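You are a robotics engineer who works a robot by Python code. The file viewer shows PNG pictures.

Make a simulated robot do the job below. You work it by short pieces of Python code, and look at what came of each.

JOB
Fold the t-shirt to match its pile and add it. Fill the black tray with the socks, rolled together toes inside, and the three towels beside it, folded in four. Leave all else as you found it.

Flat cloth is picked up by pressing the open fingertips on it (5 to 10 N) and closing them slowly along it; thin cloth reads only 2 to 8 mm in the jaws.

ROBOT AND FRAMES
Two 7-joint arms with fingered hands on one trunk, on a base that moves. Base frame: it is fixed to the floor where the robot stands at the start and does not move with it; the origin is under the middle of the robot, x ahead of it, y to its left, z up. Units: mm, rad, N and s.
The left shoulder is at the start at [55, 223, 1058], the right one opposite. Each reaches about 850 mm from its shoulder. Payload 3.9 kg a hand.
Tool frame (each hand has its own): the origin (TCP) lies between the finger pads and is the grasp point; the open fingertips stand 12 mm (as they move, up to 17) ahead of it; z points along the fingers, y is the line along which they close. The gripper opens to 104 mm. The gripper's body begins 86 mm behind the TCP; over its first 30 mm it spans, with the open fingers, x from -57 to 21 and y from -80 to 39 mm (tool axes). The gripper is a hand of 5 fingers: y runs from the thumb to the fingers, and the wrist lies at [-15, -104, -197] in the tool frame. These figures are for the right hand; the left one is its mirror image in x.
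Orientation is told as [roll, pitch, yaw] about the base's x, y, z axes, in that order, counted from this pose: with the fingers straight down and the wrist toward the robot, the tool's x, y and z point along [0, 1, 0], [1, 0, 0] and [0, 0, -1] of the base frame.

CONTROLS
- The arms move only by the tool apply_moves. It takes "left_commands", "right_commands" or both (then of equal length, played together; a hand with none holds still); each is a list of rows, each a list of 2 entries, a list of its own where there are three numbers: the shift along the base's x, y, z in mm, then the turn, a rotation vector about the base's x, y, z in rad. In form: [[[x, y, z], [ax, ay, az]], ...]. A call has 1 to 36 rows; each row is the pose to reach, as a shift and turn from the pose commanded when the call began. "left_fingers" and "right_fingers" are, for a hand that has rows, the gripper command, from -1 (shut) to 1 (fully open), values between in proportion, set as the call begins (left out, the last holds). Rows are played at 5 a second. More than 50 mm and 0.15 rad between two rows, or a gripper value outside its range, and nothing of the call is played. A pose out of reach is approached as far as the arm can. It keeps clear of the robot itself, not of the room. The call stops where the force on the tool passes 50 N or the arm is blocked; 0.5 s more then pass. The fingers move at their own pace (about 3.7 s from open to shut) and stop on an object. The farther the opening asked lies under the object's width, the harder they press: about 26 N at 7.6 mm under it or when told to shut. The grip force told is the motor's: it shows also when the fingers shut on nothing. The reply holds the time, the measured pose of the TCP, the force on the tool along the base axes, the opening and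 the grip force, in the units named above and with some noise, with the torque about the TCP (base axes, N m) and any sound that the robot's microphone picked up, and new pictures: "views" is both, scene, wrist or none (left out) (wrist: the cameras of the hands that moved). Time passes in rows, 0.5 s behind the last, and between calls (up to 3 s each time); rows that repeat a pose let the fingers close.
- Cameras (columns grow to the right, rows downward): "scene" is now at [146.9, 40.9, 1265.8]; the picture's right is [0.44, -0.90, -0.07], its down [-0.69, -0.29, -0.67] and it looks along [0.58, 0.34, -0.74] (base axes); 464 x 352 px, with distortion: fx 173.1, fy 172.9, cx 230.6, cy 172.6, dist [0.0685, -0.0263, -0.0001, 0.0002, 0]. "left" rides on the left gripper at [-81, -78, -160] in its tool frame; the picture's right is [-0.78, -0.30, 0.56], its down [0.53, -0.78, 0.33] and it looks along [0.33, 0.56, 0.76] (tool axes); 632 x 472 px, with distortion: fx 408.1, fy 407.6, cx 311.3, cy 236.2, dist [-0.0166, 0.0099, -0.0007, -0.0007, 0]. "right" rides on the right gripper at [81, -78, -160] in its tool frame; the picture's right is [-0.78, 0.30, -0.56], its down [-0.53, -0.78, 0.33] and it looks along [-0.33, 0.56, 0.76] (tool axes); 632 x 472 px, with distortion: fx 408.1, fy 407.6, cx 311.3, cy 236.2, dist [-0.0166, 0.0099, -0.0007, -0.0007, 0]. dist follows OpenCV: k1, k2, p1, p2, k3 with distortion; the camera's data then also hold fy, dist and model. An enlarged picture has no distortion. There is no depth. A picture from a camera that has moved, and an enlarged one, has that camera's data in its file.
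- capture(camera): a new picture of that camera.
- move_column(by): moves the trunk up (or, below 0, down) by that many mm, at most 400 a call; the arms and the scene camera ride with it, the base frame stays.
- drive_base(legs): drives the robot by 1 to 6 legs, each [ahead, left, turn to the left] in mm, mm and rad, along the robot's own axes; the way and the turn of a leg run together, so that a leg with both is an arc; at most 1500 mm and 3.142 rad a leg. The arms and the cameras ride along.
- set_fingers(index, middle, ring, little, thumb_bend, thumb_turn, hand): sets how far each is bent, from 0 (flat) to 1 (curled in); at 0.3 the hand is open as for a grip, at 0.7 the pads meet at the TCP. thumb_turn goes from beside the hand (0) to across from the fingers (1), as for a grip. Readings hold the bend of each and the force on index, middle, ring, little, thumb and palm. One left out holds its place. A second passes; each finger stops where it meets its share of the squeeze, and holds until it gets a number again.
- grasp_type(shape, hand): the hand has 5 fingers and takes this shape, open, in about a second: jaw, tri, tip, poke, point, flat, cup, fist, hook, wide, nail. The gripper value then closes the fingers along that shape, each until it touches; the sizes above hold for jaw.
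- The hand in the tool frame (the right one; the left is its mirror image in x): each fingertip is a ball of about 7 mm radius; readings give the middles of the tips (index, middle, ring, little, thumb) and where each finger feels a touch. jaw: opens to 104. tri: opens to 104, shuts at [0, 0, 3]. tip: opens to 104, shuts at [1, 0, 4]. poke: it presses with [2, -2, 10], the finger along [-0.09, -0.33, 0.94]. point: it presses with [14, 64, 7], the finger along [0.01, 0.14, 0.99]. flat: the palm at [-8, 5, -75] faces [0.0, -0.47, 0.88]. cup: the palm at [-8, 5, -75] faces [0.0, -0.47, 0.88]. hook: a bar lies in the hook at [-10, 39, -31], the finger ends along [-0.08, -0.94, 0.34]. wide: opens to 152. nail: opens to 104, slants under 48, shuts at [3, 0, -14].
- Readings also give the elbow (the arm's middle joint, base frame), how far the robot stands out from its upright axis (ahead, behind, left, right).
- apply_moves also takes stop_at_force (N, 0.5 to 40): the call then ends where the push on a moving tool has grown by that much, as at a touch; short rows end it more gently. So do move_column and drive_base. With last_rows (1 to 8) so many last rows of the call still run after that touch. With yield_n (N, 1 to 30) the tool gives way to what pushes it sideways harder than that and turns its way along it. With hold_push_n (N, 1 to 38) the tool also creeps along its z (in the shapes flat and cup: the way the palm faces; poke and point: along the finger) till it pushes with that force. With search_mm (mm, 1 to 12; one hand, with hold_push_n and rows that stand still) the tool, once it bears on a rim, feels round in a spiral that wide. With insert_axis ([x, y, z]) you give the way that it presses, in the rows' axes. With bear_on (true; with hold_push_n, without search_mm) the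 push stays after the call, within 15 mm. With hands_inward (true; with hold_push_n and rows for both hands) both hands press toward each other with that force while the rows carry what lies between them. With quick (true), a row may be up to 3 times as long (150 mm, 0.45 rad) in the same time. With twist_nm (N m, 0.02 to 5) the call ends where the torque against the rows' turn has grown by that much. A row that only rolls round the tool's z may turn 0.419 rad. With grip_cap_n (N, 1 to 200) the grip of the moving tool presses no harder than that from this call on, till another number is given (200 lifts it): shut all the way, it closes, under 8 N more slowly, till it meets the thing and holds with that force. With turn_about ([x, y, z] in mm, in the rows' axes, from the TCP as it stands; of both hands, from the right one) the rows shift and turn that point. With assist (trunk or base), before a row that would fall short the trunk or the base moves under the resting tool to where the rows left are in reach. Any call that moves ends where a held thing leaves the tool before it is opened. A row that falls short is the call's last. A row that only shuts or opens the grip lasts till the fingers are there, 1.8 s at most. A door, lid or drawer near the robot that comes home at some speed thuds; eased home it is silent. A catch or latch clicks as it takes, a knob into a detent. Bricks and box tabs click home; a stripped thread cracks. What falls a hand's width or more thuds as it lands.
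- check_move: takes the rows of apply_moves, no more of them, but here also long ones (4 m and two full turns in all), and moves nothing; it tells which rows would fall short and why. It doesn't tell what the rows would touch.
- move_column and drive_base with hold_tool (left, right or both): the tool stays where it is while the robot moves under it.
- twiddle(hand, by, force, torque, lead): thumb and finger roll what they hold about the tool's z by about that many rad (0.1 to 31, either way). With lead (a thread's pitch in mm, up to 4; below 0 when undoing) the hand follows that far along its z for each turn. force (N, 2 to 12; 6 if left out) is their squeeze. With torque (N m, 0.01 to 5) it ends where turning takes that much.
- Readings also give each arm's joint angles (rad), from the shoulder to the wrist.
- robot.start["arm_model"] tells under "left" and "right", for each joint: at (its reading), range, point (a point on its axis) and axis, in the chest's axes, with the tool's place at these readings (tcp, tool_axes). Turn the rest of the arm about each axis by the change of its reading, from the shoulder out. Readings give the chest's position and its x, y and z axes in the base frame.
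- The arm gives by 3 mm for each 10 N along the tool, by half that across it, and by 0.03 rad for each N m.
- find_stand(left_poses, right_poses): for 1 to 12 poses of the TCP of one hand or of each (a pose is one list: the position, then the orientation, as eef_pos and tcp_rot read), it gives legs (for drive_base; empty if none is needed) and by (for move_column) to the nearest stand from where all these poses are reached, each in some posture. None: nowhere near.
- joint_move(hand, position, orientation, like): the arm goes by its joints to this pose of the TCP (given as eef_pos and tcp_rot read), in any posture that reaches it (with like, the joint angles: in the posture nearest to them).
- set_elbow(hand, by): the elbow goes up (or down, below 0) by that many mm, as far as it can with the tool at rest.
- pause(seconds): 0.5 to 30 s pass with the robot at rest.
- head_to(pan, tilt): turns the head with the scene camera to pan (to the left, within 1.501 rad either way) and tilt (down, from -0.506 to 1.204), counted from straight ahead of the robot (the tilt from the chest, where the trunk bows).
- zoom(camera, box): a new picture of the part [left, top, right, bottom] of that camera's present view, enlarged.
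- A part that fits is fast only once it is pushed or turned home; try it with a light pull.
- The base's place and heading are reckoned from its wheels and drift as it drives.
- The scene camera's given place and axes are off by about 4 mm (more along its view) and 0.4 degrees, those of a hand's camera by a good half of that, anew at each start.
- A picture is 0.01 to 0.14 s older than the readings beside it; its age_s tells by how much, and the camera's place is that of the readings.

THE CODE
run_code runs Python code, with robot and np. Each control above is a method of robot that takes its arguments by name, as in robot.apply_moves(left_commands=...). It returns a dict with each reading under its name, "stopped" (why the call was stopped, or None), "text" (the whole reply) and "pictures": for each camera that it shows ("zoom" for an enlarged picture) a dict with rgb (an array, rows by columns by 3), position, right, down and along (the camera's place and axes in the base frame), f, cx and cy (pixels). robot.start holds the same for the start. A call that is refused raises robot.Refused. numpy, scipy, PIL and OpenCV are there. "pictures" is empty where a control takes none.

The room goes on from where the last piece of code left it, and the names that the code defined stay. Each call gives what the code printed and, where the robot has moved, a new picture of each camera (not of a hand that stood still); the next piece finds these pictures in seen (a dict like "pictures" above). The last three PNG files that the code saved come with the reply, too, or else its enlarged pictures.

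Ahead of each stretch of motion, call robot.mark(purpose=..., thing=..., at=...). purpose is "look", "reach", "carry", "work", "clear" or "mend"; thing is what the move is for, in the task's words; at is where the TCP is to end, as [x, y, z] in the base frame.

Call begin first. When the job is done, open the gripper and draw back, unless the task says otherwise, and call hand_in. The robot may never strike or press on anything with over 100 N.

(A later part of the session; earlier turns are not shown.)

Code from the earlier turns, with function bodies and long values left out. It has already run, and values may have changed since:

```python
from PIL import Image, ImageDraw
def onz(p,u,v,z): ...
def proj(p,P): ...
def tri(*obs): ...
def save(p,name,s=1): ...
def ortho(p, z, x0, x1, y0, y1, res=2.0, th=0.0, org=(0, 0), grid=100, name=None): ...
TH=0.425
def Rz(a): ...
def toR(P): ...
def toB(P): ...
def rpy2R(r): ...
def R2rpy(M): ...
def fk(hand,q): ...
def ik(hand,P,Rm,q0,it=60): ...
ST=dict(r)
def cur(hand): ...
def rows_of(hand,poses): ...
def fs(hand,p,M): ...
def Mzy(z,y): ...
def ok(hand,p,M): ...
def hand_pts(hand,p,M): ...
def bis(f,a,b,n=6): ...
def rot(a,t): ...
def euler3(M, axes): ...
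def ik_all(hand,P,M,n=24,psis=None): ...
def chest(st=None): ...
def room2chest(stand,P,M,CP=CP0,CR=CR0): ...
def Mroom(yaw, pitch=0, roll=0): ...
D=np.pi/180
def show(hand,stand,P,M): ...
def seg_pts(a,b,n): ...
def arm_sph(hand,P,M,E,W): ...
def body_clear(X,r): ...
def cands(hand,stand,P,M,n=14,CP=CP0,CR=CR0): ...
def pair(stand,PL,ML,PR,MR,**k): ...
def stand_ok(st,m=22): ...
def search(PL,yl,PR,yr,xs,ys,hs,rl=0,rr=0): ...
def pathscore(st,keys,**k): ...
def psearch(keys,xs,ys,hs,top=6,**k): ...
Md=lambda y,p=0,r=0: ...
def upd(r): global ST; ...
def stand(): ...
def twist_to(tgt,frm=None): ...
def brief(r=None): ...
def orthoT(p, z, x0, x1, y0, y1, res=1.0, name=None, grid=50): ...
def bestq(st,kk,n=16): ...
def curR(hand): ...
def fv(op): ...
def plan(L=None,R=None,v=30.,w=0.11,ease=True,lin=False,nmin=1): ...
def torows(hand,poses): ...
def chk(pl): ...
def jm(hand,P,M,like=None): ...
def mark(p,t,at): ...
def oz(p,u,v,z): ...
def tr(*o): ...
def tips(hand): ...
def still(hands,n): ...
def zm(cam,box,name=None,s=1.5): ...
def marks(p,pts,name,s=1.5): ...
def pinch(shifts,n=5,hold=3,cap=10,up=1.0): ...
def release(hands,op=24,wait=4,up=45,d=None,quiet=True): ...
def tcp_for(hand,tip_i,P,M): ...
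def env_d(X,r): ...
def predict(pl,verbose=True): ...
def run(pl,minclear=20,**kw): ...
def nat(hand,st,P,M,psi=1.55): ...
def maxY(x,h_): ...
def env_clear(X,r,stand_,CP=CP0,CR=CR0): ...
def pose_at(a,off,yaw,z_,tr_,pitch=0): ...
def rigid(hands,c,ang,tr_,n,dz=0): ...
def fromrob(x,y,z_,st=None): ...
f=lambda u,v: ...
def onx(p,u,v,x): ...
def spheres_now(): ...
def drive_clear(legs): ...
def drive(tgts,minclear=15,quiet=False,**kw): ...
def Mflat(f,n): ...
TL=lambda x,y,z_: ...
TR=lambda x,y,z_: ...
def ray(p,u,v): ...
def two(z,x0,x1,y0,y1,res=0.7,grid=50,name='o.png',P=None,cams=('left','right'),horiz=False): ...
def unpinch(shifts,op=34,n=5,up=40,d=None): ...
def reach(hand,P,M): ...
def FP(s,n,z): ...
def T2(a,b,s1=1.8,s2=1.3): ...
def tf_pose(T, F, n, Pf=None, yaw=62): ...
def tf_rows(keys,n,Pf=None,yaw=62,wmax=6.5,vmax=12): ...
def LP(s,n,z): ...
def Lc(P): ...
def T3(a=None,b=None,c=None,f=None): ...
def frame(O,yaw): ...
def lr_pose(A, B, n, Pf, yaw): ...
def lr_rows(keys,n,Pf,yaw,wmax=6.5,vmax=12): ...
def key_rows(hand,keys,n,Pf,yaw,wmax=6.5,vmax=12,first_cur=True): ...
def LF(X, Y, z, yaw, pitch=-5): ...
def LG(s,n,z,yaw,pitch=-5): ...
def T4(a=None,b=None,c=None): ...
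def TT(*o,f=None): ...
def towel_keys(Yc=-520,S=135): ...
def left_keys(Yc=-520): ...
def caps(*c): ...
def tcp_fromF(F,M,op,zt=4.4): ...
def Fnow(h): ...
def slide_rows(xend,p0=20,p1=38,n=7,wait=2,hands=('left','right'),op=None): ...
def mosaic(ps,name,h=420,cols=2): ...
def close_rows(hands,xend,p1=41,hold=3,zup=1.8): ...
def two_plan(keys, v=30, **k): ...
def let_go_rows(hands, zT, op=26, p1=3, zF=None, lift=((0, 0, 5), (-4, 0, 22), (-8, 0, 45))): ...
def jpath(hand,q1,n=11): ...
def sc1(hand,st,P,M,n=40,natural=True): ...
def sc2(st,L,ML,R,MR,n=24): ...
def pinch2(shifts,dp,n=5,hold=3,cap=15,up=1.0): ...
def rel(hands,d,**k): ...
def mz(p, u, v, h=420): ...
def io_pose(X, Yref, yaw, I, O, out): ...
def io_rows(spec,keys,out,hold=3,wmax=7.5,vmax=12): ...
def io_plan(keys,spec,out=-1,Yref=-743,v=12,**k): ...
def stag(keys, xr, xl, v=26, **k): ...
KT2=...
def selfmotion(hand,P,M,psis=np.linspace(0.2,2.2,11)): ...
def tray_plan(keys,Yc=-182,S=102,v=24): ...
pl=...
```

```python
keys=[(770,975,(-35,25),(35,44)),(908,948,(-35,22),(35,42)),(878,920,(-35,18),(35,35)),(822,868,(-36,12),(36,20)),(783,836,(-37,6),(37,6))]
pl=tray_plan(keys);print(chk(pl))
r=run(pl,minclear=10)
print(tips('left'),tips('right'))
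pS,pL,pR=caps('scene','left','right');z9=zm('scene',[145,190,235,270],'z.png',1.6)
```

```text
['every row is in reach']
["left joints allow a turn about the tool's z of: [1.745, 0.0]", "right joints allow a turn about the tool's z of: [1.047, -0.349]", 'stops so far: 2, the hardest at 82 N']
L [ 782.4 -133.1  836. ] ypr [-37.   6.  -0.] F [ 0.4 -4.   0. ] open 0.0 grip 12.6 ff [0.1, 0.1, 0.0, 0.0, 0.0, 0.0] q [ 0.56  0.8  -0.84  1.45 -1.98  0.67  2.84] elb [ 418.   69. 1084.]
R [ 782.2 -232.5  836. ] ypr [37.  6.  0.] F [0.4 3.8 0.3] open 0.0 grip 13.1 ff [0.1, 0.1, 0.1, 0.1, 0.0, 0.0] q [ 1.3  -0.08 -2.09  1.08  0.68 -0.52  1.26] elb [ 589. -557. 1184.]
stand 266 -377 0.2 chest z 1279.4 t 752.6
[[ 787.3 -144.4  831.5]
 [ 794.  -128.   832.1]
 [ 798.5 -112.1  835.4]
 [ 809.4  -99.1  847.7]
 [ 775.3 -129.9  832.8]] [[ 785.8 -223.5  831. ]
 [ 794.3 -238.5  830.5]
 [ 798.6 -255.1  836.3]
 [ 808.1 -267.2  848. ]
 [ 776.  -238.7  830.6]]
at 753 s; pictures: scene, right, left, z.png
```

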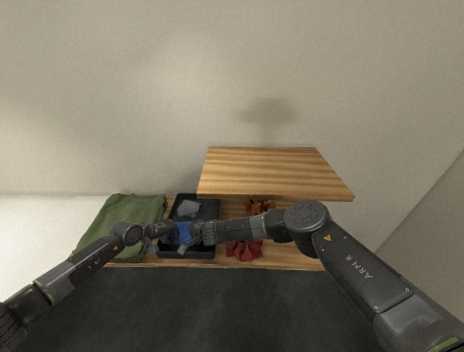

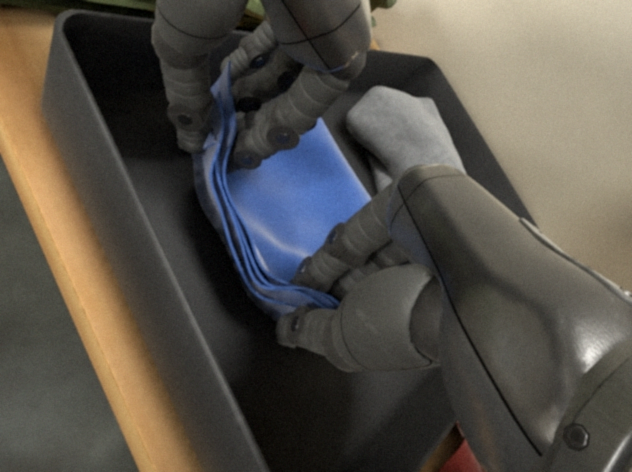

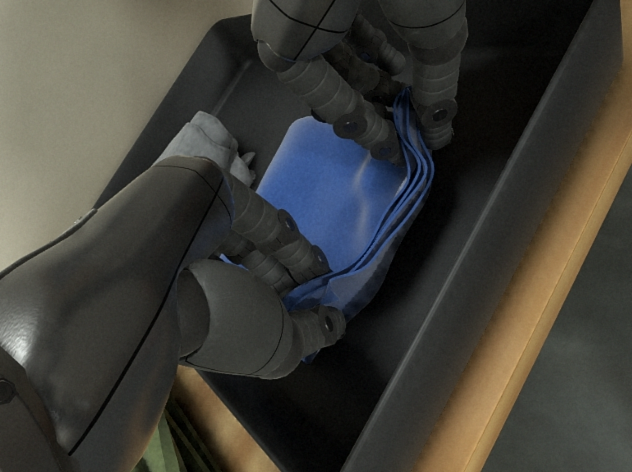

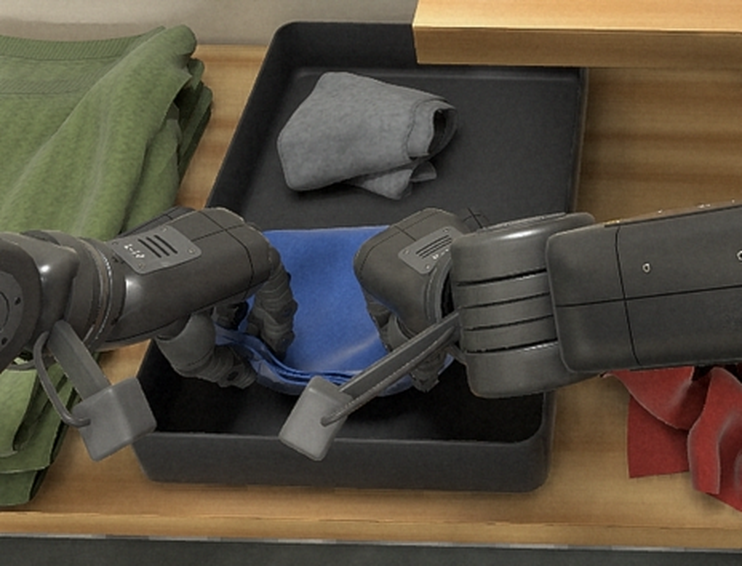

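```python
r=run(plan(L=[((780,-135,826),Md(-37,3))],R=[((780,-231,826),Md(37,3))],v=8,ease=False),quiet=True,minclear=-10)
pl=let_go_rows(['left','right'],822,op=24,zF=822.5,lift=((0,0,6),(0,0,24),(-2,0,52),(-8,0,80)))
mark('clear','blue towel',pl['right'][-1][0]);print(chk(pl))
r=run(pl,lf=24,rf=24,minclear=-10)
pS,pL,pR=caps('scene','left','right');z9=zm('scene',[145,190,235,270],'z.png',1.6)
```

```text
['every row is in reach']
["left joints allow a turn about the tool's z of: [6.109, 0.0]", "right joints allow a turn about the tool's z of: [1.222, -1.222]", 'stops so far: 2, the hardest at 82 N']
L [ 763.  -126.1  905.7] ypr [-37.   0.  -0.] F [ 0.7 -0.1 -0.1] open 24.8 grip 0.1 ff [0.1, 0.0, 0.0, 0.1, 0.0, 0.0] q [ 0.64  0.89 -0.82  1.66 -2.03  0.92  3.02] elb [ 419.   90. 1115.]
R [ 763.1 -239.2  904.4] ypr [37.  1. -0.] F [-0.1  0.3 -0.2] open 23.7 grip 0.1 ff [0.1, 0.0, 0.1, 0.0, 0.1, 0.0] q [ 1.28  0.04 -1.75  1.29  0.81 -0.84  0.92] elb [ 592. -594. 1183.]
stand 266 -377 0.2 chest z 1279.4 t 756.0
at 756 s; pictures: scene, right, left, z.png
```

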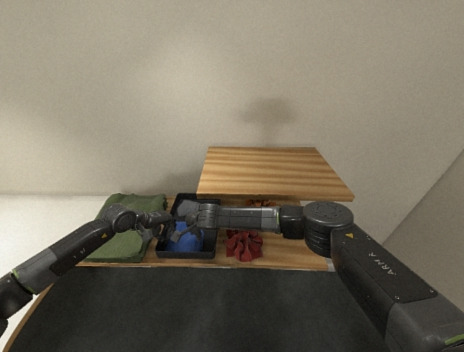

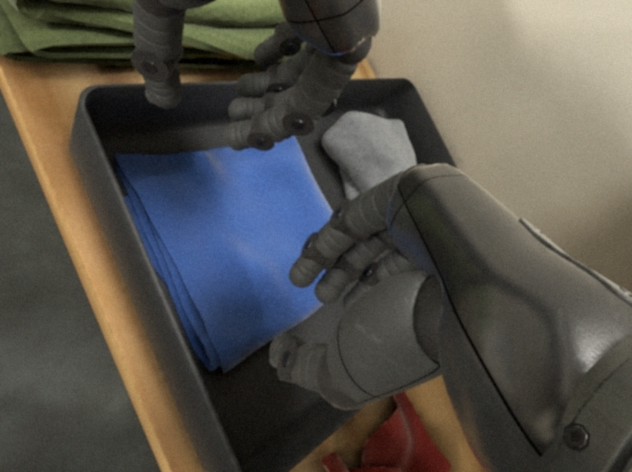

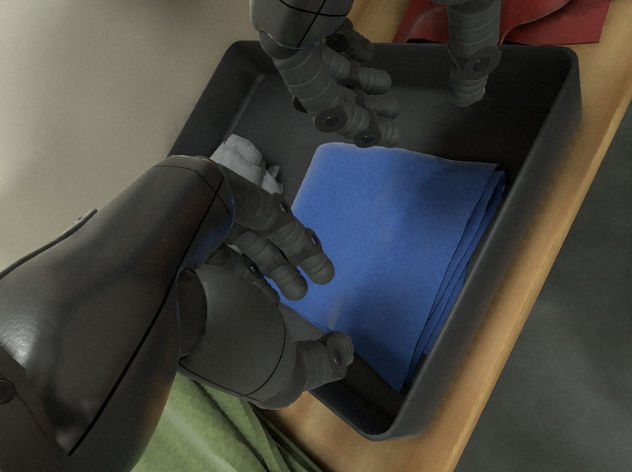

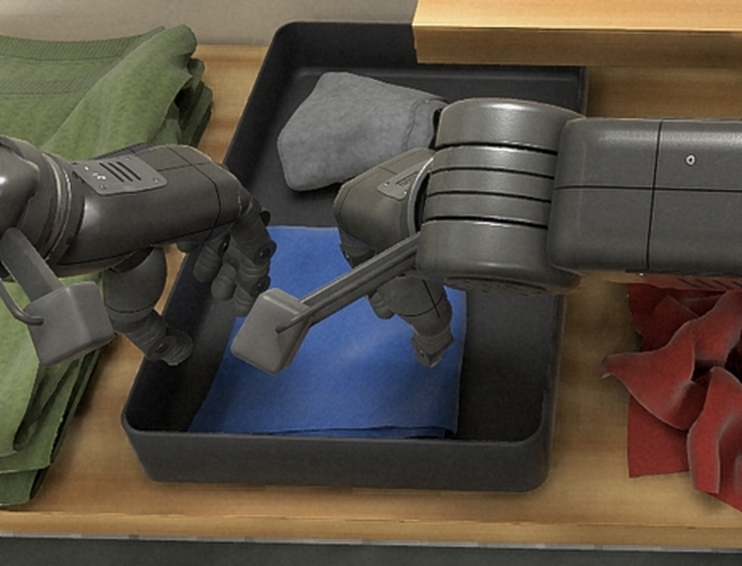

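```python
ML,MR=Md(-30,22),Md(30,22)
PL,PR=tcp_fromF((735,-372,872),ML,62),tcp_fromF((735,-488,872),MR,62)
for mid in [Md(-37,30),Md(-35,40),Md(-45,30)]:
    pl=plan(L=[((715,-165,925),mid),((700,-260,910),Md(-34,30)),(PL,ML)],R=[((715,-310,925),Md(35,14)),((700,-420,910),Md(32,20)),(PR,MR)],v=36)
    print(len(pl['left']),chk(pl));predict(pl)
selfmotion('left',PL,ML)
```

```text
13 ["left hand would fall short: row 13 (row 13: the arm would meet the robot's body; short by 6.0 mm and 0.0 rad; another posture of the arm reaches the last pose; with assist the robot looks for a place from which the rows are in reach)"]
pred left {} elbow end [ 262. -274.  975.] q [-0.12 -0.37 -0.02  1.87 -2.83  0.92  2.33]
pred right {'upper': (22, 0)} elbow end [ 446. -849. 1143.] q [ 0.9   0.91 -1.69  1.92 -0.33 -0.59  1.55]
14 ["left hand would fall short: row 14 (row 14: the arm would meet the robot's body; short by 6.0 mm and 0.0 rad; another posture of the arm reaches the last pose; with assist the robot looks for a place from which the rows are in reach)"]
pred left {} elbow end [ 262. -274.  975.] q [-0.12 -0.37 -0.02  1.87 -2.83  0.92  2.33]
pred right {'upper': (19, 0)} elbow end [ 446. -849. 1143.] q [ 0.9   0.91 -1.69  1.92 -0.32 -0.59  1.55]
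13 ["left hand would fall short: row 13 (row 13: the arm would meet the robot's body; short by 6.0 mm and 0.017 rad; another posture of the arm reaches the last pose; with assist the robot looks for a place from which the rows are in reach)"]
pred left {} elbow end [ 262. -274.  975.] q [-0.12 -0.37 -0.02  1.87 -2.83  0.92  2.33]
pred right {'upper': (21, 0)} elbow end [ 446. -849. 1143.] q [ 0.9   0.91 -1.69  1.92 -0.33 -0.59  1.55]
0.2 [ 0.01  0.16 -0.47  1.87  0.17 -0.77 -0.02] [ 300. -113.  955.] 31
0.4 [ 0.09  0.29 -0.61  1.87  0.11 -0.75  0.22] [324. -72. 966.] 54
0.6 [ 0.2   0.41 -0.78  1.87  0.04 -0.74  0.46] [353. -38. 983.] 75
0.8 [ 0.33  0.51 -0.96  1.87 -0.04 -0.74  0.71] [ 385.  -10. 1005.] 91
1.0 [ 0.49  0.59 -1.17  1.87 -0.11 -0.75  0.96] [ 419.   10. 1033.] 103
1.2 [ 0.67  0.63 -1.4   1.87 -0.17 -0.77  1.2 ] [ 453.   21. 1065.] 111
1.4 [ 0.86  0.64 -1.64  1.87 -0.22 -0.8   1.43] [ 487.   23. 1099.] 115
1.6 [ 1.05  0.61 -1.88  1.87 -0.26 -0.84  1.65] [ 518.   16. 1134.] 116
1.8 [ 1.21  0.54 -2.1   1.87 -0.29 -0.89  1.86] [ 547.   -1. 1169.] 114
1.8 [ 1.21  0.54 -2.1   1.87  2.85  0.89 -1.28] [ 547.   -1. 1169.] 114
2.0 [ 1.36  0.45 -2.29  1.87 -0.3  -0.94  2.06] [ 571.  -26. 1203.] 107
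2.0 [ 1.36  0.45 -2.29  1.87  2.84  0.94 -1.08] [ 571.  -26. 1203.] 107
2.2 [ 1.47  0.34 -2.47  1.87 -0.3  -0.99  2.25] [ 589.  -58. 1234.] 98
2.2 [ 1.47  0.34 -2.47  1.87  2.84  0.99 -0.89] [ 589.  -58. 1234.] 98
at 756 s; pictures: scene
```

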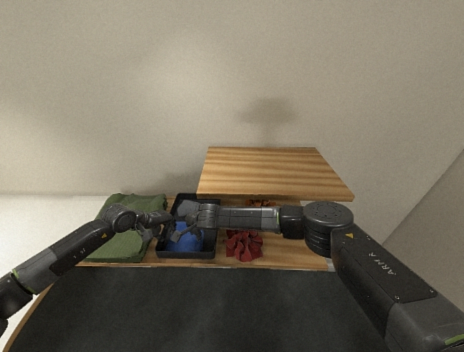

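```python
def natq(hand,P,M,psi=1.3):
    CPc,CRc=chest();pc=CRc.T@(toB(P)-CPc);Mc=CRc.T@Rz(TH)@M
    s=[x[1] for x in ik_all(hand,pc,Mc,psis=[psi]) if x[1][5]<0 and x[1][2]<0.3];return s[0]
for P_,M_ in [(PL,ML),(np.array([690,-300,905.]),Md(-34,28))]:
    q=natq('left',P_,M_,1.25);print(q.round(2));print(*jpath('left',q),sep='\n')
```

```text
[ 0.71  0.63 -1.46  1.87 -0.18 -0.78  1.25]
([762.0, -127.0, 906.0], 'tray', 26, 152)
([756.0, -193.0, 915.0], 'tray', 34, 148)
([750.0, -250.0, 931.0], 'tray', 49, 144)
([746.0, -295.0, 950.0], 'upper', 51, 140)
([745.0, -328.0, 968.0], 'upper', 40, 137)
([748.0, -350.0, 978.0], 'upper', 35, 133)
([751.0, -363.0, 977.0], 'upper', 38, 129)
([752.0, -368.0, 964.0], 'upper', 51, 125)
([747.0, -367.0, 938.0], 'tray', 56, 121)
([731.0, -362.0, 902.0], 'tray', 24, 117)
([702.0, -353.0, 861.0], 'tray', -8, 113)
[ 0.51  0.84 -1.19  2.03 -0.17 -0.58  1.09]
([762.0, -127.0, 906.0], 'tray', 26, 152)
([752.0, -182.0, 916.0], 'tray', 35, 151)
([742.0, -230.0, 933.0], 'tray', 51, 150)
([734.0, -267.0, 952.0], 'upper', 55, 149)
([730.0, -294.0, 972.0], 'upper', 40, 148)
([730.0, -310.0, 986.0], 'upper', 33, 148)
([731.0, -317.0, 991.0], 'upper', 33, 147)
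([732.0, -318.0, 985.0], 'upper', 40, 146)
([728.0, -314.0, 967.0], 'upper', 57, 145)
([715.0, -307.0, 939.0], 'tray', 55, 144)
([690.0, -299.0, 905.0], 'tray', 28, 135)
at 756 s; pictures: none, as the robot has not moved
```

```python
PL=tcp_fromF((728,-374,875),ML,62)
mark('reach','red towel',PR)
pl=plan(R=[((715,-310,915),Md(35,14)),((700,-420,905),Md(32,20)),(PR,MR)],v=40)
r=run(pl,rf=62,minclear=15,quiet=True)
r=jm('left',PL,ML,like=natq('left',PL,ML,1.25));brief(r)
pS,pL,pR=caps('scene','left','right')
a=ortho(pL,802,670,830,-460,-310,res=0.3,th=TH,grid=10);b=ortho(pR,802,670,830,-560,-410,res=0.3,th=TH,grid=10)
Image.fromarray(np.hstack([a,b])).save('o.png')
```

```text
['stops so far: 2, the hardest at 82 N']
L [ 696.2 -355.9  870.1] ypr [-30.  22.  -0.] F [ 0.2 -0.2  0. ] open 24.8 grip 0.1 ff [0.0, 0.0, 0.1, 0.0, 0.0, 0.0] q [ 0.74  0.64 -1.49  1.91 -0.18 -0.82  1.27] elb [ 464.   25. 1079.]
R [ 702.9 -506.3  861.6] ypr [30. 22.  0.] F [-0.   0.1 -0.2] open 62.5 grip 0.1 ff [0.0, 0.0, 0.1, 0.1, 0.0, 0.0] q [ 0.9   0.91 -1.69  1.92 -0.32 -0.59  1.55] elb [ 446. -848. 1144.]
stand 266 -377 0.2 chest z 1279.4 t 762.4
at 762 s; pictures: scene, right, left, o.png
```

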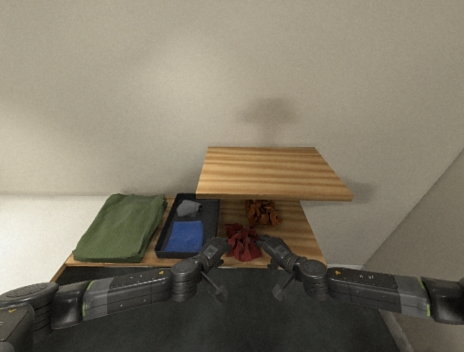

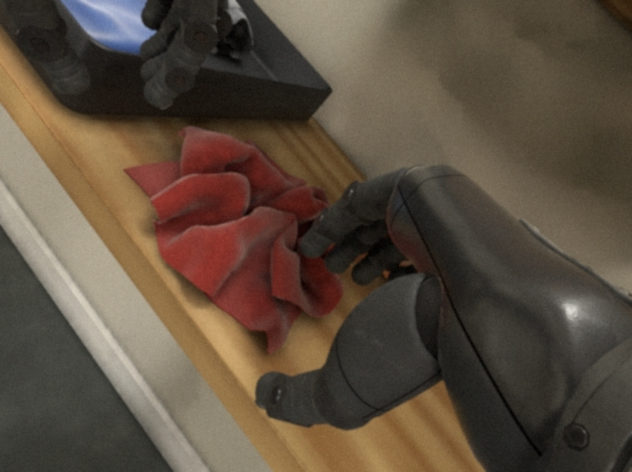

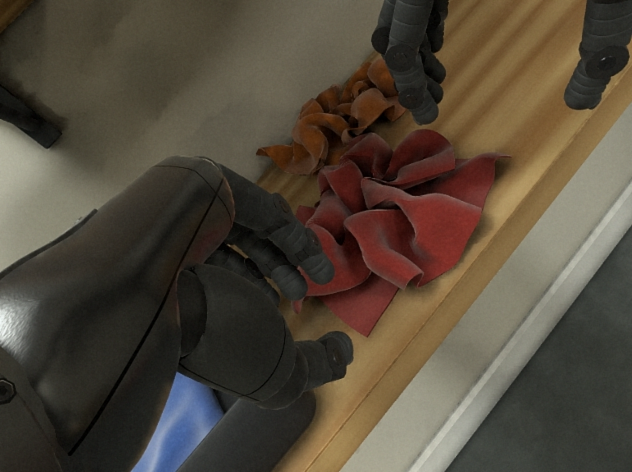

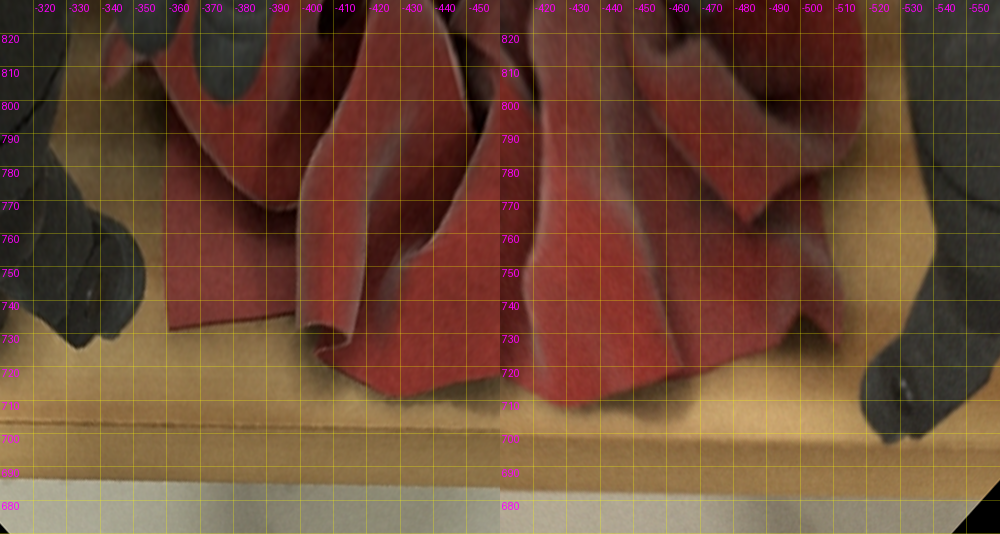

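```python
z1=zm('left',[290,130,530,350],'z1.png',1.3);z2=zm('right',[100,110,360,370],'z2.png',1.3)
print('FL',tr((pL,367,337),(pR,123,170)),'FR',tr((pL,511,157),(pR,272,353)))
print('left fold tip',tr((pL,293,313),(pR,181,130)),'front loop',tr((pL,404,289),(pR,152,198)))
print(oz(pL,400,365,800),oz(pL,560,165,800),oz(pR,150,290,800))
```

```text
FL (array([ 732.9, -360.7,  798. ]), [1.4, 1.4]) FR (array([ 727.8, -512.5,  803.6]), [0.2, 0.2])
left fold tip (array([ 794.8, -339.5,  810.8]), [1.5, 1.5]) front loop (array([ 719.9, -396.7,  813.5]), [0.1, 0.1])
[ 699.2 -360.2  800. ] [ 695.9 -513.1  800. ] [ 689.6 -444.2  800. ]
at 762 s; pictures: z1.png, z2.png
```

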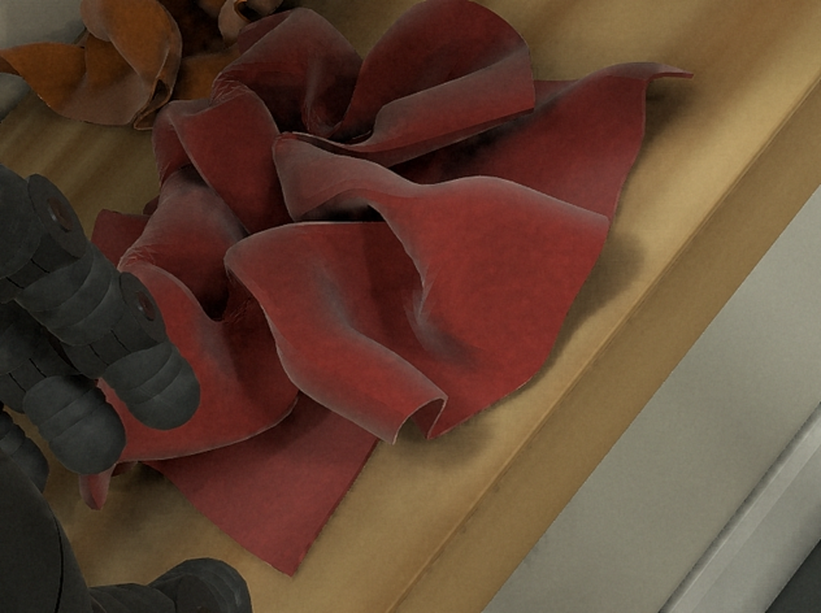

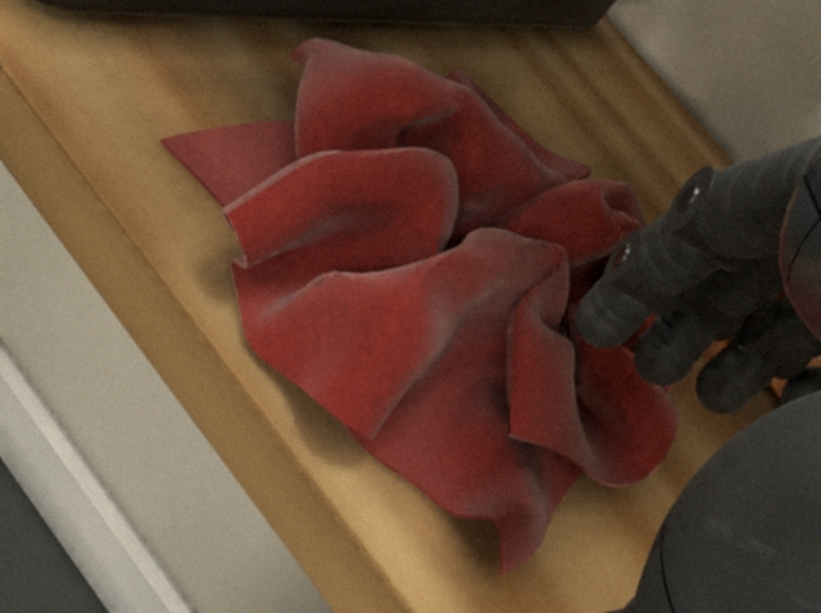

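```python
YW={'left':-30,'right':30};OP=74
def Fpose(h,F,p_,op): M=Md(YW[h],p_);return tcp_fromF(F,M,op),M
FT={'left':np.array([755,-381,0.]),'right':np.array([752,-490,0.])}
W={h:[Fpose(h,FT[h]+d,22,OP) for d in ([-22,0,845],[-14,0,816],[-5,0,813],[0,0,812])] for h in FT}
pl=plan(L=W['left'],R=W['right'],v=10,nmin=11);print(len(pl['left']),chk(pl))
mark('reach','red towel',W['right'][-1][0])
r=run(pl,lf=OP,rf=OP,minclear=-20);print(Fnow('left'),Fnow('right'))
pL,pR=caps('left','right');z1=zm('left',[230,170,430,330]);z2=zm('right',[220,170,420,330]);z3=zm('right',[60,20,260,180]);z4=zm('left',[380,20,580,180]);mosaic([z1,z2,z3,z4],'m.png')
```

```text
11 ['every row is in reach']
["left joints allow a turn about the tool's z of: [5.411, -1.92]", "right joints allow a turn about the tool's z of: [3.491, -5.061]", 'stops so far: 2, the hardest at 82 N']
L [ 717.4 -359.   799. ] ypr [-30.  22.  -0.] F [0.3 0.1 0. ] open 73.6 grip 0.0 ff [0.1, 0.0, 0.0, 0.0, 0.0, 0.0] q [ 0.65  0.54 -1.47  1.63 -0.34 -0.64  1.36] elb [ 456.   -3. 1050.]
R [ 714.5 -511.4  799.8] ypr [30. 22.  0.] F [-0.2  0.1  0. ] open 74.7 grip 0.0 ff [0.1, 0.0, 0.0, 0.0, 0.0, 0.0] q [ 0.76  0.82 -1.62  1.7  -0.53 -0.49  1.69] elb [ 441. -828. 1107.]
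stand 266 -377 0.2 chest z 1279.4 t 765.5
[ 754.02 -380.21  812.15] [ 751.59 -490.3   812.88]
at 766 s; pictures: scene, right, left, m.png
```

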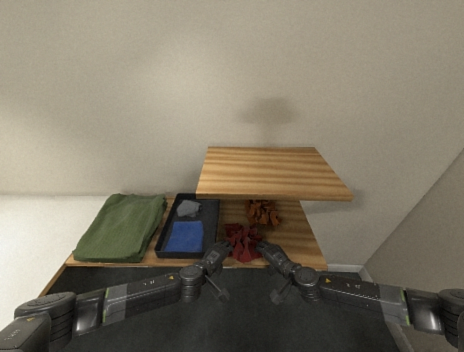

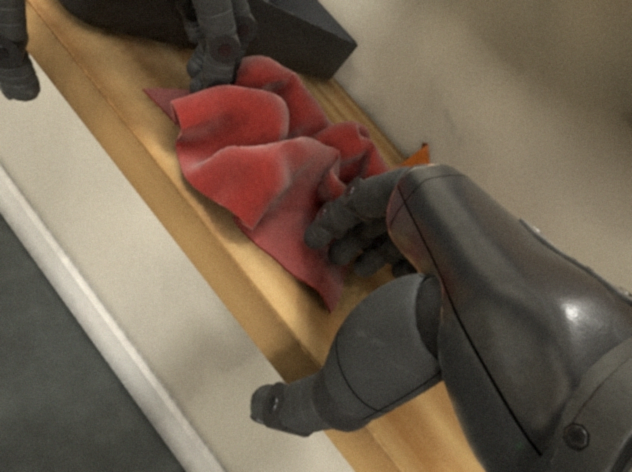

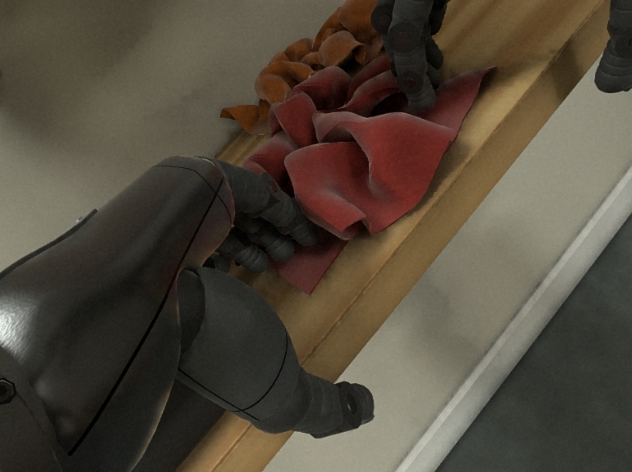

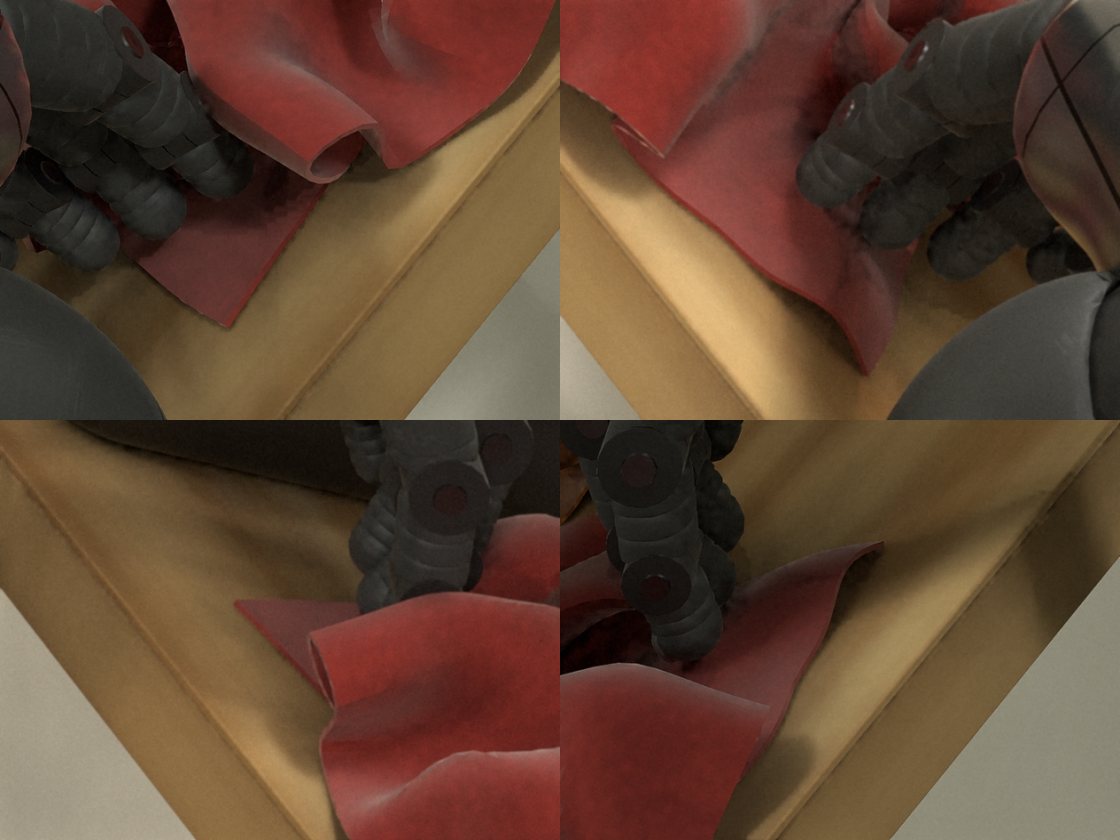

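```python
def press_slide(hands,zp,xend,p1=38,n=6):
    pl={}
    for h in hands:
        p,M=curR(h);F=Fnow(h);off=M.T@(F-p);p0=np.degrees(np.arcsin(M[2,1]));u=np.array([np.cos(YW[h]*D),np.sin(YW[h]*D),0]);L=(F[0]-xend[h])/u[0]
        F1=np.array([F[0],F[1],zp]);rows=[(F1+[0,0,1.5]-M@off,M),(F1-M@off,M)]
        for i in range(1,n+1):
            f=i/n;f=f*f*(3-2*f)*.5+.5*f;Mi=Md(YW[h],p0+(p1-p0)*f);rows.append((F1-u*L*f-Mi@off,Mi))
        pl[h]=rows
    return pl
mark('work','red towel',[680,-530,790])
r=run(press_slide(['left','right'],806.4,{'left':708,'right':705}),force=True);print(Fnow('left'),Fnow('right'))
pL,pR=caps('left','right');z1=zm('left',[230,190,430,350]);z2=zm('right',[220,190,420,350]);z3=zm('right',[60,20,260,180]);z4=zm('left',[400,0,600,160]);mosaic([z1,z2,z3,z4],'m.png')
```

```text
["left joints allow a turn about the tool's z of: [1.92, -1.92]", "right joints allow a turn about the tool's z of: [3.665, -1.745]", 'stops so far: 2, the hardest at 82 N']
L [ 674.5 -335.2  783.4] ypr [-30.  38.  -0.] F [ 1.1 -0.5  2.2] open 73.6 grip 0.2 ff [0.0, 0.1, 0.0, 0.0, 0.0, 0.0] q [ 0.25  0.58 -1.18  1.6  -1.25 -0.48  1.89] elb [ 355.    8. 1006.]
R [ 672.4 -535.7  782.8] ypr [30. 38. -0.] F [0.  1.  2.4] open 75.5 grip 0.1 ff [0.0, 0.0, 0.0, 0.0, 0.1, 0.0] q [ 0.34  0.86 -1.33  1.61 -1.56 -0.54  2.4 ] elb [ 359. -835. 1065.]
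stand 266 -377 0.2 chest z 1279.4 t 767.6
[ 706.89 -353.92  807.59] [ 704.32 -517.15  807.14]
at 768 s; pictures: scene, right, left, m.png
```

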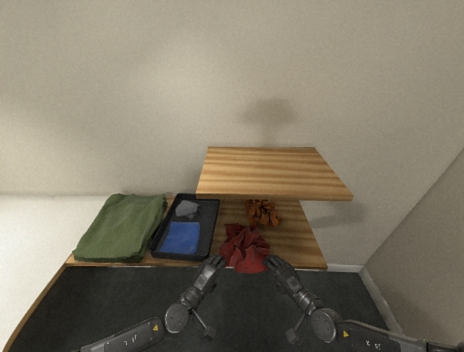

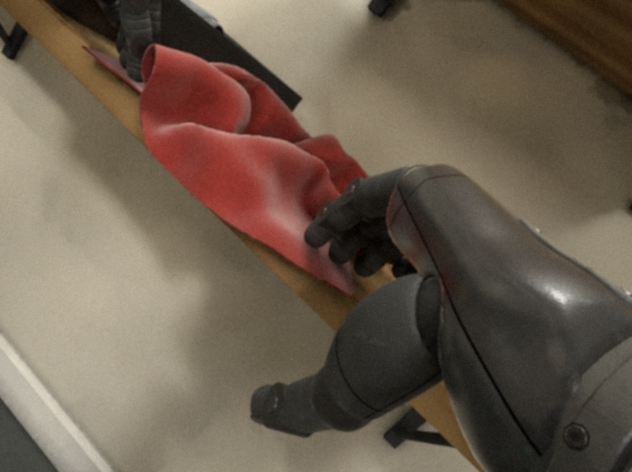

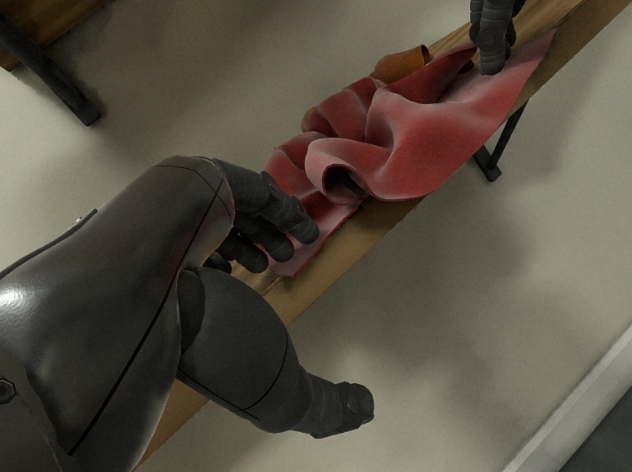

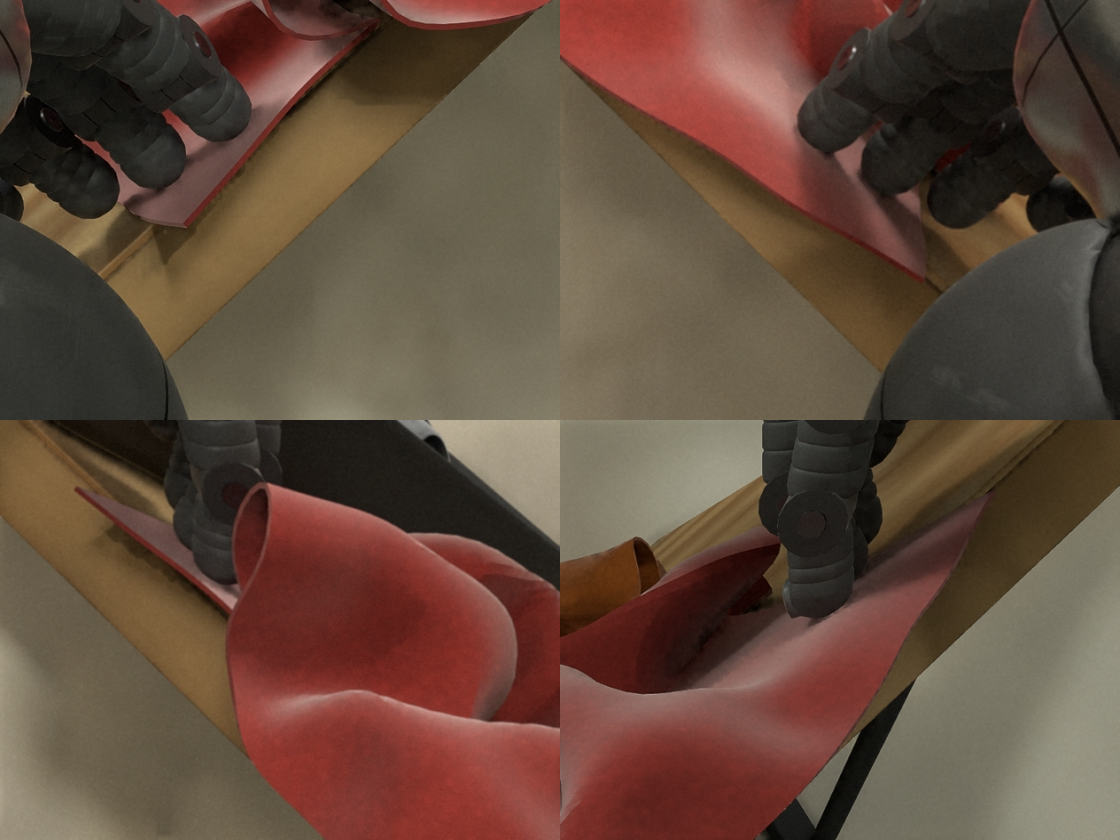

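```python
z10=zm('scene',[135,185,235,275],'z.png',1.6)
a=ortho(z9,858,680,1080,-340,-10,res=0.7,th=TH,grid=20);b=ortho(z10,858,680,1080,-340,-10,res=0.7,th=TH,grid=20);Image.fromarray(np.hstack([a,b])).save('o.png');print(tips('left'))
```

```text
[[ 704.7 -359.1  807.2]
 [ 711.9 -343.8  808. ]
 [ 719.8 -328.9  810.2]
 [ 719.7 -312.2  820.7]
 [ 644.8 -318.4  753. ]]
at 768 s; pictures: z.png, o.png
```

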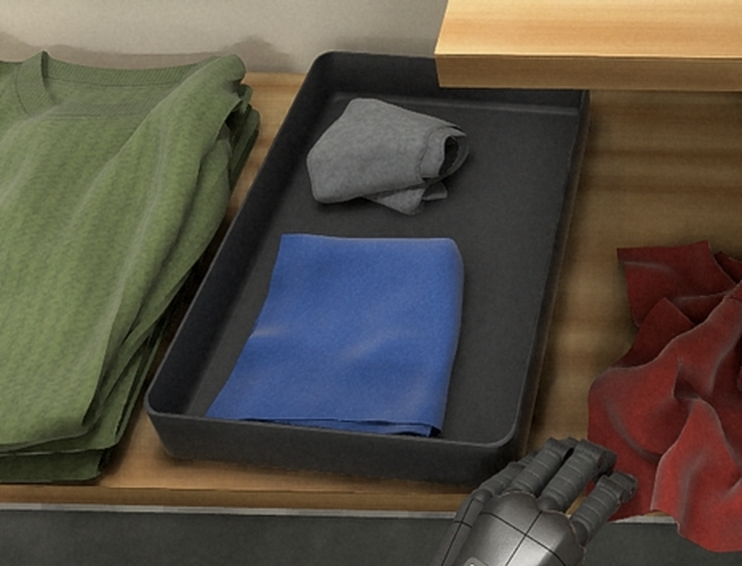

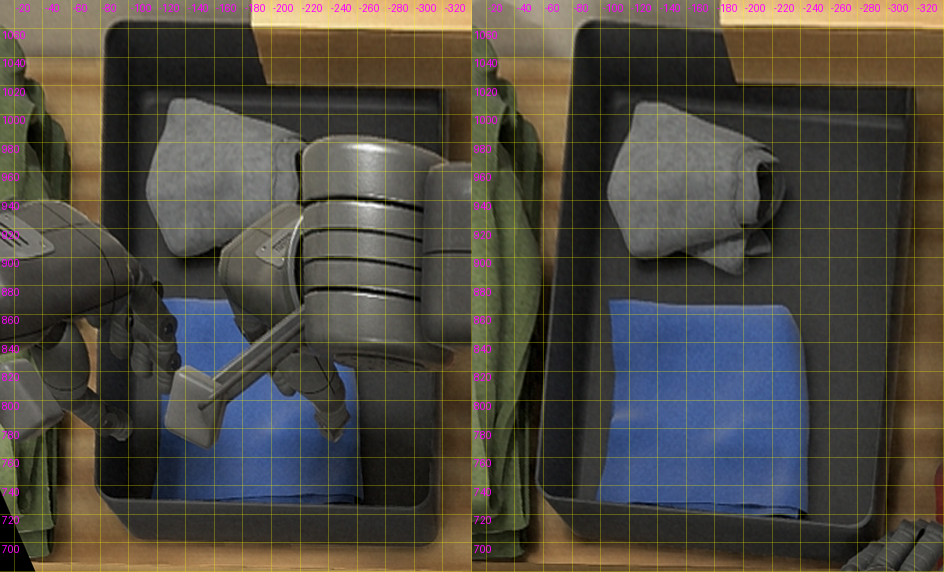

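```python
print('FL',tr((pL,296,277),(pR,83,47)),'FR',tr((pL,556,30),(pR,355,296)));print(oz(pL,345,218,801),oz(pL,320,248,801))
```

```text
FL (array([ 688.1, -337.6,  798.7]), [0.6, 0.6]) FR (array([ 691.6, -547.6,  799.1]), [0.3, 0.3])
[ 699.3 -378.7  801. ] [ 690.8 -356.5  801. ]
at 768 s; pictures: none, as the robot has not moved
```

```python
def close_rows(hands,xend,p1=41,hold=3,zup=1.8,straight=False,dz=-0.4):
    pl={};N=int(np.ceil(max(ST[h+'_opening'] for h in hands)/5.6))
    for h in hands:
        p,M=curR(h);F=Fnow(h);op0=ST[h+'_opening'];p0=np.degrees(np.arcsin(M[2,1]));u=np.array([np.cos(YW[h]*D),np.sin(YW[h]*D),0]);L=(F[0]-(xend[h] if isinstance(xend,dict) else xend))/u[0]
        if straight: u=np.array([u[0],0,0])
        rows=[]
        for i in range(1,N+1):
            op=max(0,op0-5.6*i);f=1-op/op0;Mi=Md(YW[h],p0+(p1-p0)*f)
            Fi=F-u*L*f+[0,0,dz+(zup-dz)*np.clip((f-.8)/.2,0,1)]
            rows.append((tcp_fromF(Fi,Mi,op,zt=4.4-.6*f),Mi))
        pl[h]=rows+[(rows[-1][0]-u*1+[0,0,1.5],Mi)]*hold
    return pl
pl=close_rows(['left','right'],{'left':701,'right':698.5},straight=True,zup=2.5,dz=0)
r=run(pl,lf=0,rf=0,grip_cap_n=13,force=True);print(tips('left'),tips('right'))
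pS,pL,pR=caps('scene','left','right');z1=zm('left',[230,210,430,370]);z2=zm('right',[210,210,410,370]);z3=zm('right',[20,20,220,180]);z4=zm('left',[420,0,620,160]);mosaic([z1,z2,z3,z4],'m.png')
```

```text
["left joints allow a turn about the tool's z of: [1.92, -1.745]", "right joints allow a turn about the tool's z of: [3.665, -1.92]", 'stops so far: 2, the hardest at 82 N']
L [ 693.5 -350.1  810.7] ypr [-30.  41.   1.] F [ 1.1 -0.2  3.9] open 0.0 grip 13.4 ff [0.0, 0.0, 0.0, 0.1, 0.0, 0.0] q [ 0.28  0.55 -1.18  1.61 -1.25 -0.5   1.88] elb [ 366.    1. 1005.]
R [ 691.1 -522.   810.5] ypr [30. 41.  0.] F [0.5 0.6 3.1] open 0.0 grip 13.5 ff [0.1, 0.0, 0.0, 0.0, 0.1, 0.0] q [ 0.36  0.84 -1.29  1.64 -1.52 -0.53  2.37] elb [ 365. -834. 1065.]
stand 266 -377 0.2 chest z 1279.4 t 771.6
[[ 696.3 -360.1  810. ]
 [ 703.6 -341.6  808.5]
 [ 707.5 -327.1  809.9]
 [ 735.6 -324.8  847.4]
 [ 690.  -348.1  801.7]] [[ 692.2 -514.1  809.3]
 [ 701.  -528.5  807.3]
 [ 711.4 -541.8  818.9]
 [ 707.7 -562.6  820.8]
 [ 689.  -523.7  802.4]]
at 772 s; pictures: scene, right, left, m.png
```

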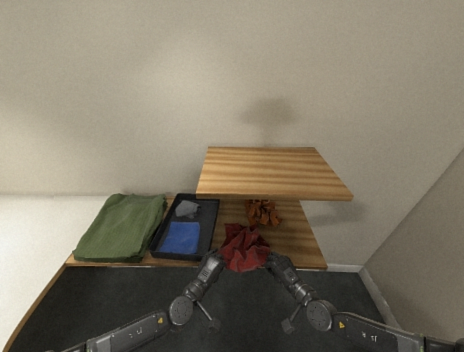

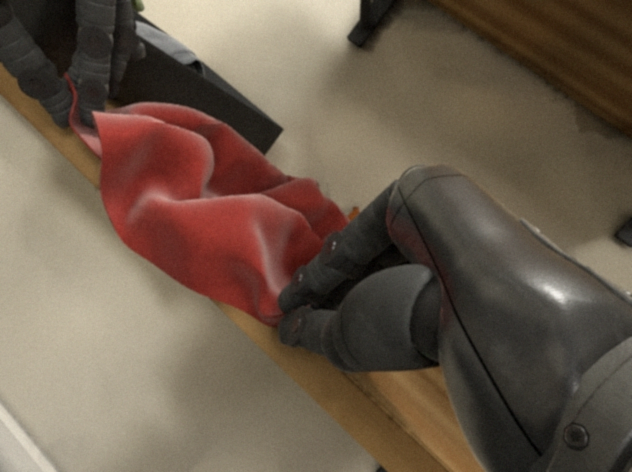

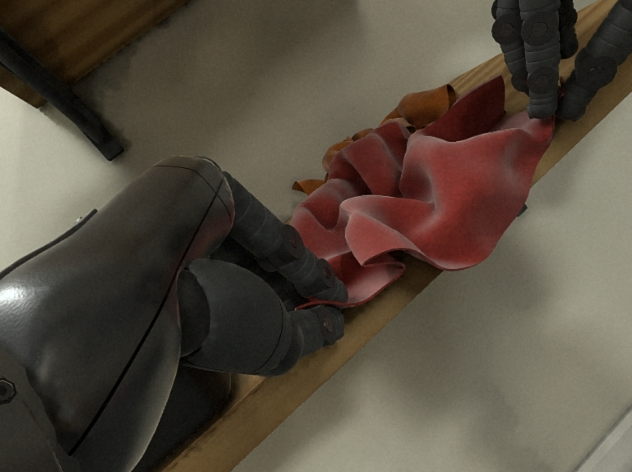

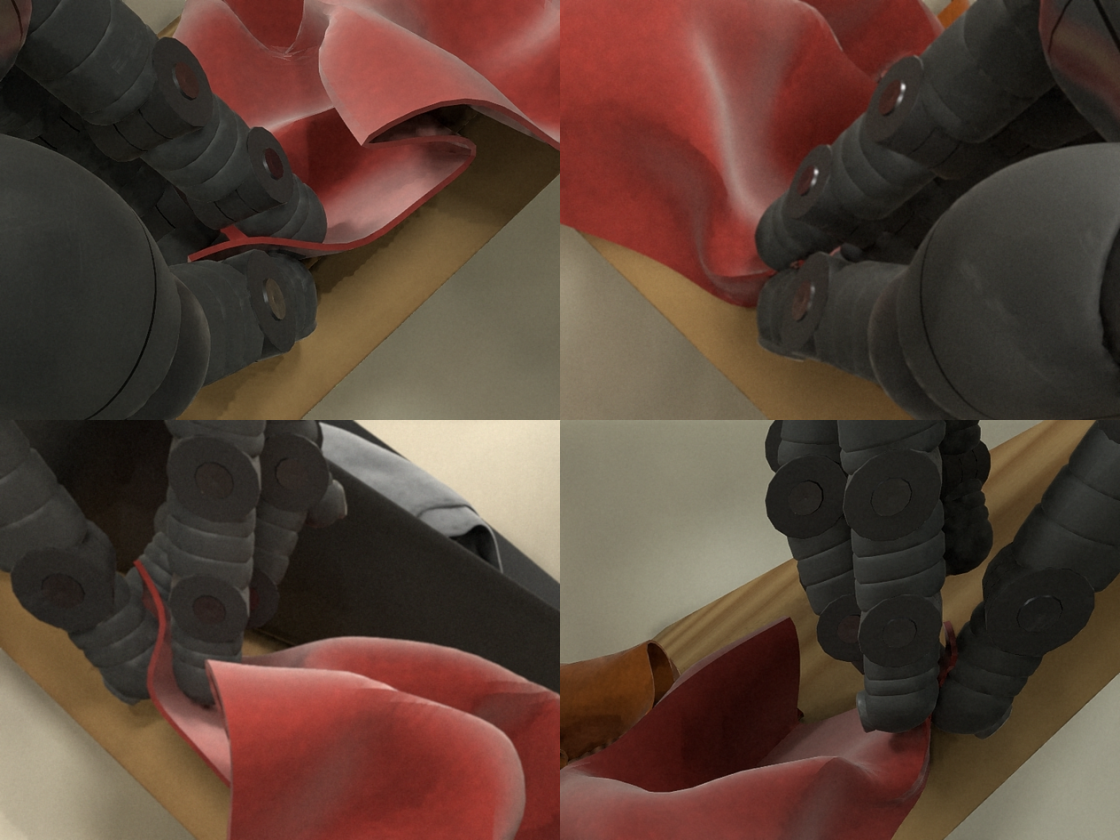

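```python
pl=plan(L=[((680,-356,835),Md(-31,41)),((678,-365,900),Md(-33,38)),((684,-385,1010),Md(-38,32)),((690,-403,1140),Md(-42,27))],
        R=[((683,-526,835),Md(31,41)),((678,-555,900),Md(33,38)),((684,-605,1010),Md(38,32)),((690,-637,1140),Md(42,27))],v=32)
print(len(pl['left']),chk(pl));predict(pl)
mark('work','red towel',pl['right'][-1][0])
r=run(pl,minclear=0);print(tips('right'))
pS,pL,pR=caps('scene','left','right');z=zm('scene',[200,160,350,290],'z.png',1.6)
```

```text
13 ['every row is in reach']
pred left {} elbow end [ 539.   26. 1209.] q [ 1.28  0.65 -1.31  2.25  0.57 -1.03  0.98]
pred right {} elbow end [ 308. -931. 1289.] q [ 2.4   1.52 -2.47  2.17  1.81 -0.4  -0.27]
["left joints allow a turn about the tool's z of: [0.698, -1.047]", "right joints allow a turn about the tool's z of: [0.0, 0.0]", 'stops so far: 2, the hardest at 82 N']
L [ 690.5 -403.6 1137.6] ypr [-42.  27.  -0.] F [ 0.6 -0.1  0.1] open 0.0 grip 13.0 ff [0.0, 0.0, 0.0, 0.0, 0.1, 0.0] q [ 1.29  0.65 -1.32  2.25  0.57 -1.04  0.99] elb [ 541.   27. 1209.]
R [ 690.3 -636.2 1136.9] ypr [42. 27. -1.] F [ 0.2  0.2 -0.4] open 0.0 grip 12.6 ff [0.0, 0.0, 0.0, 0.0, 0.0, 0.0] q [ 2.36  1.53 -2.42  2.17  1.8  -0.4  -0.27] elb [ 308. -928. 1288.]
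stand 266 -377 0.2 chest z 1279.4 t 776.3
[[ 689.4 -628.6 1134.5]
 [ 700.6 -641.2 1132.6]
 [ 714.8 -650.9 1142.5]
 [ 716.8 -670.6 1148.8]
 [ 687.1 -639.7 1129.7]]
at 778 s; pictures: scene, right, left, z.png
```

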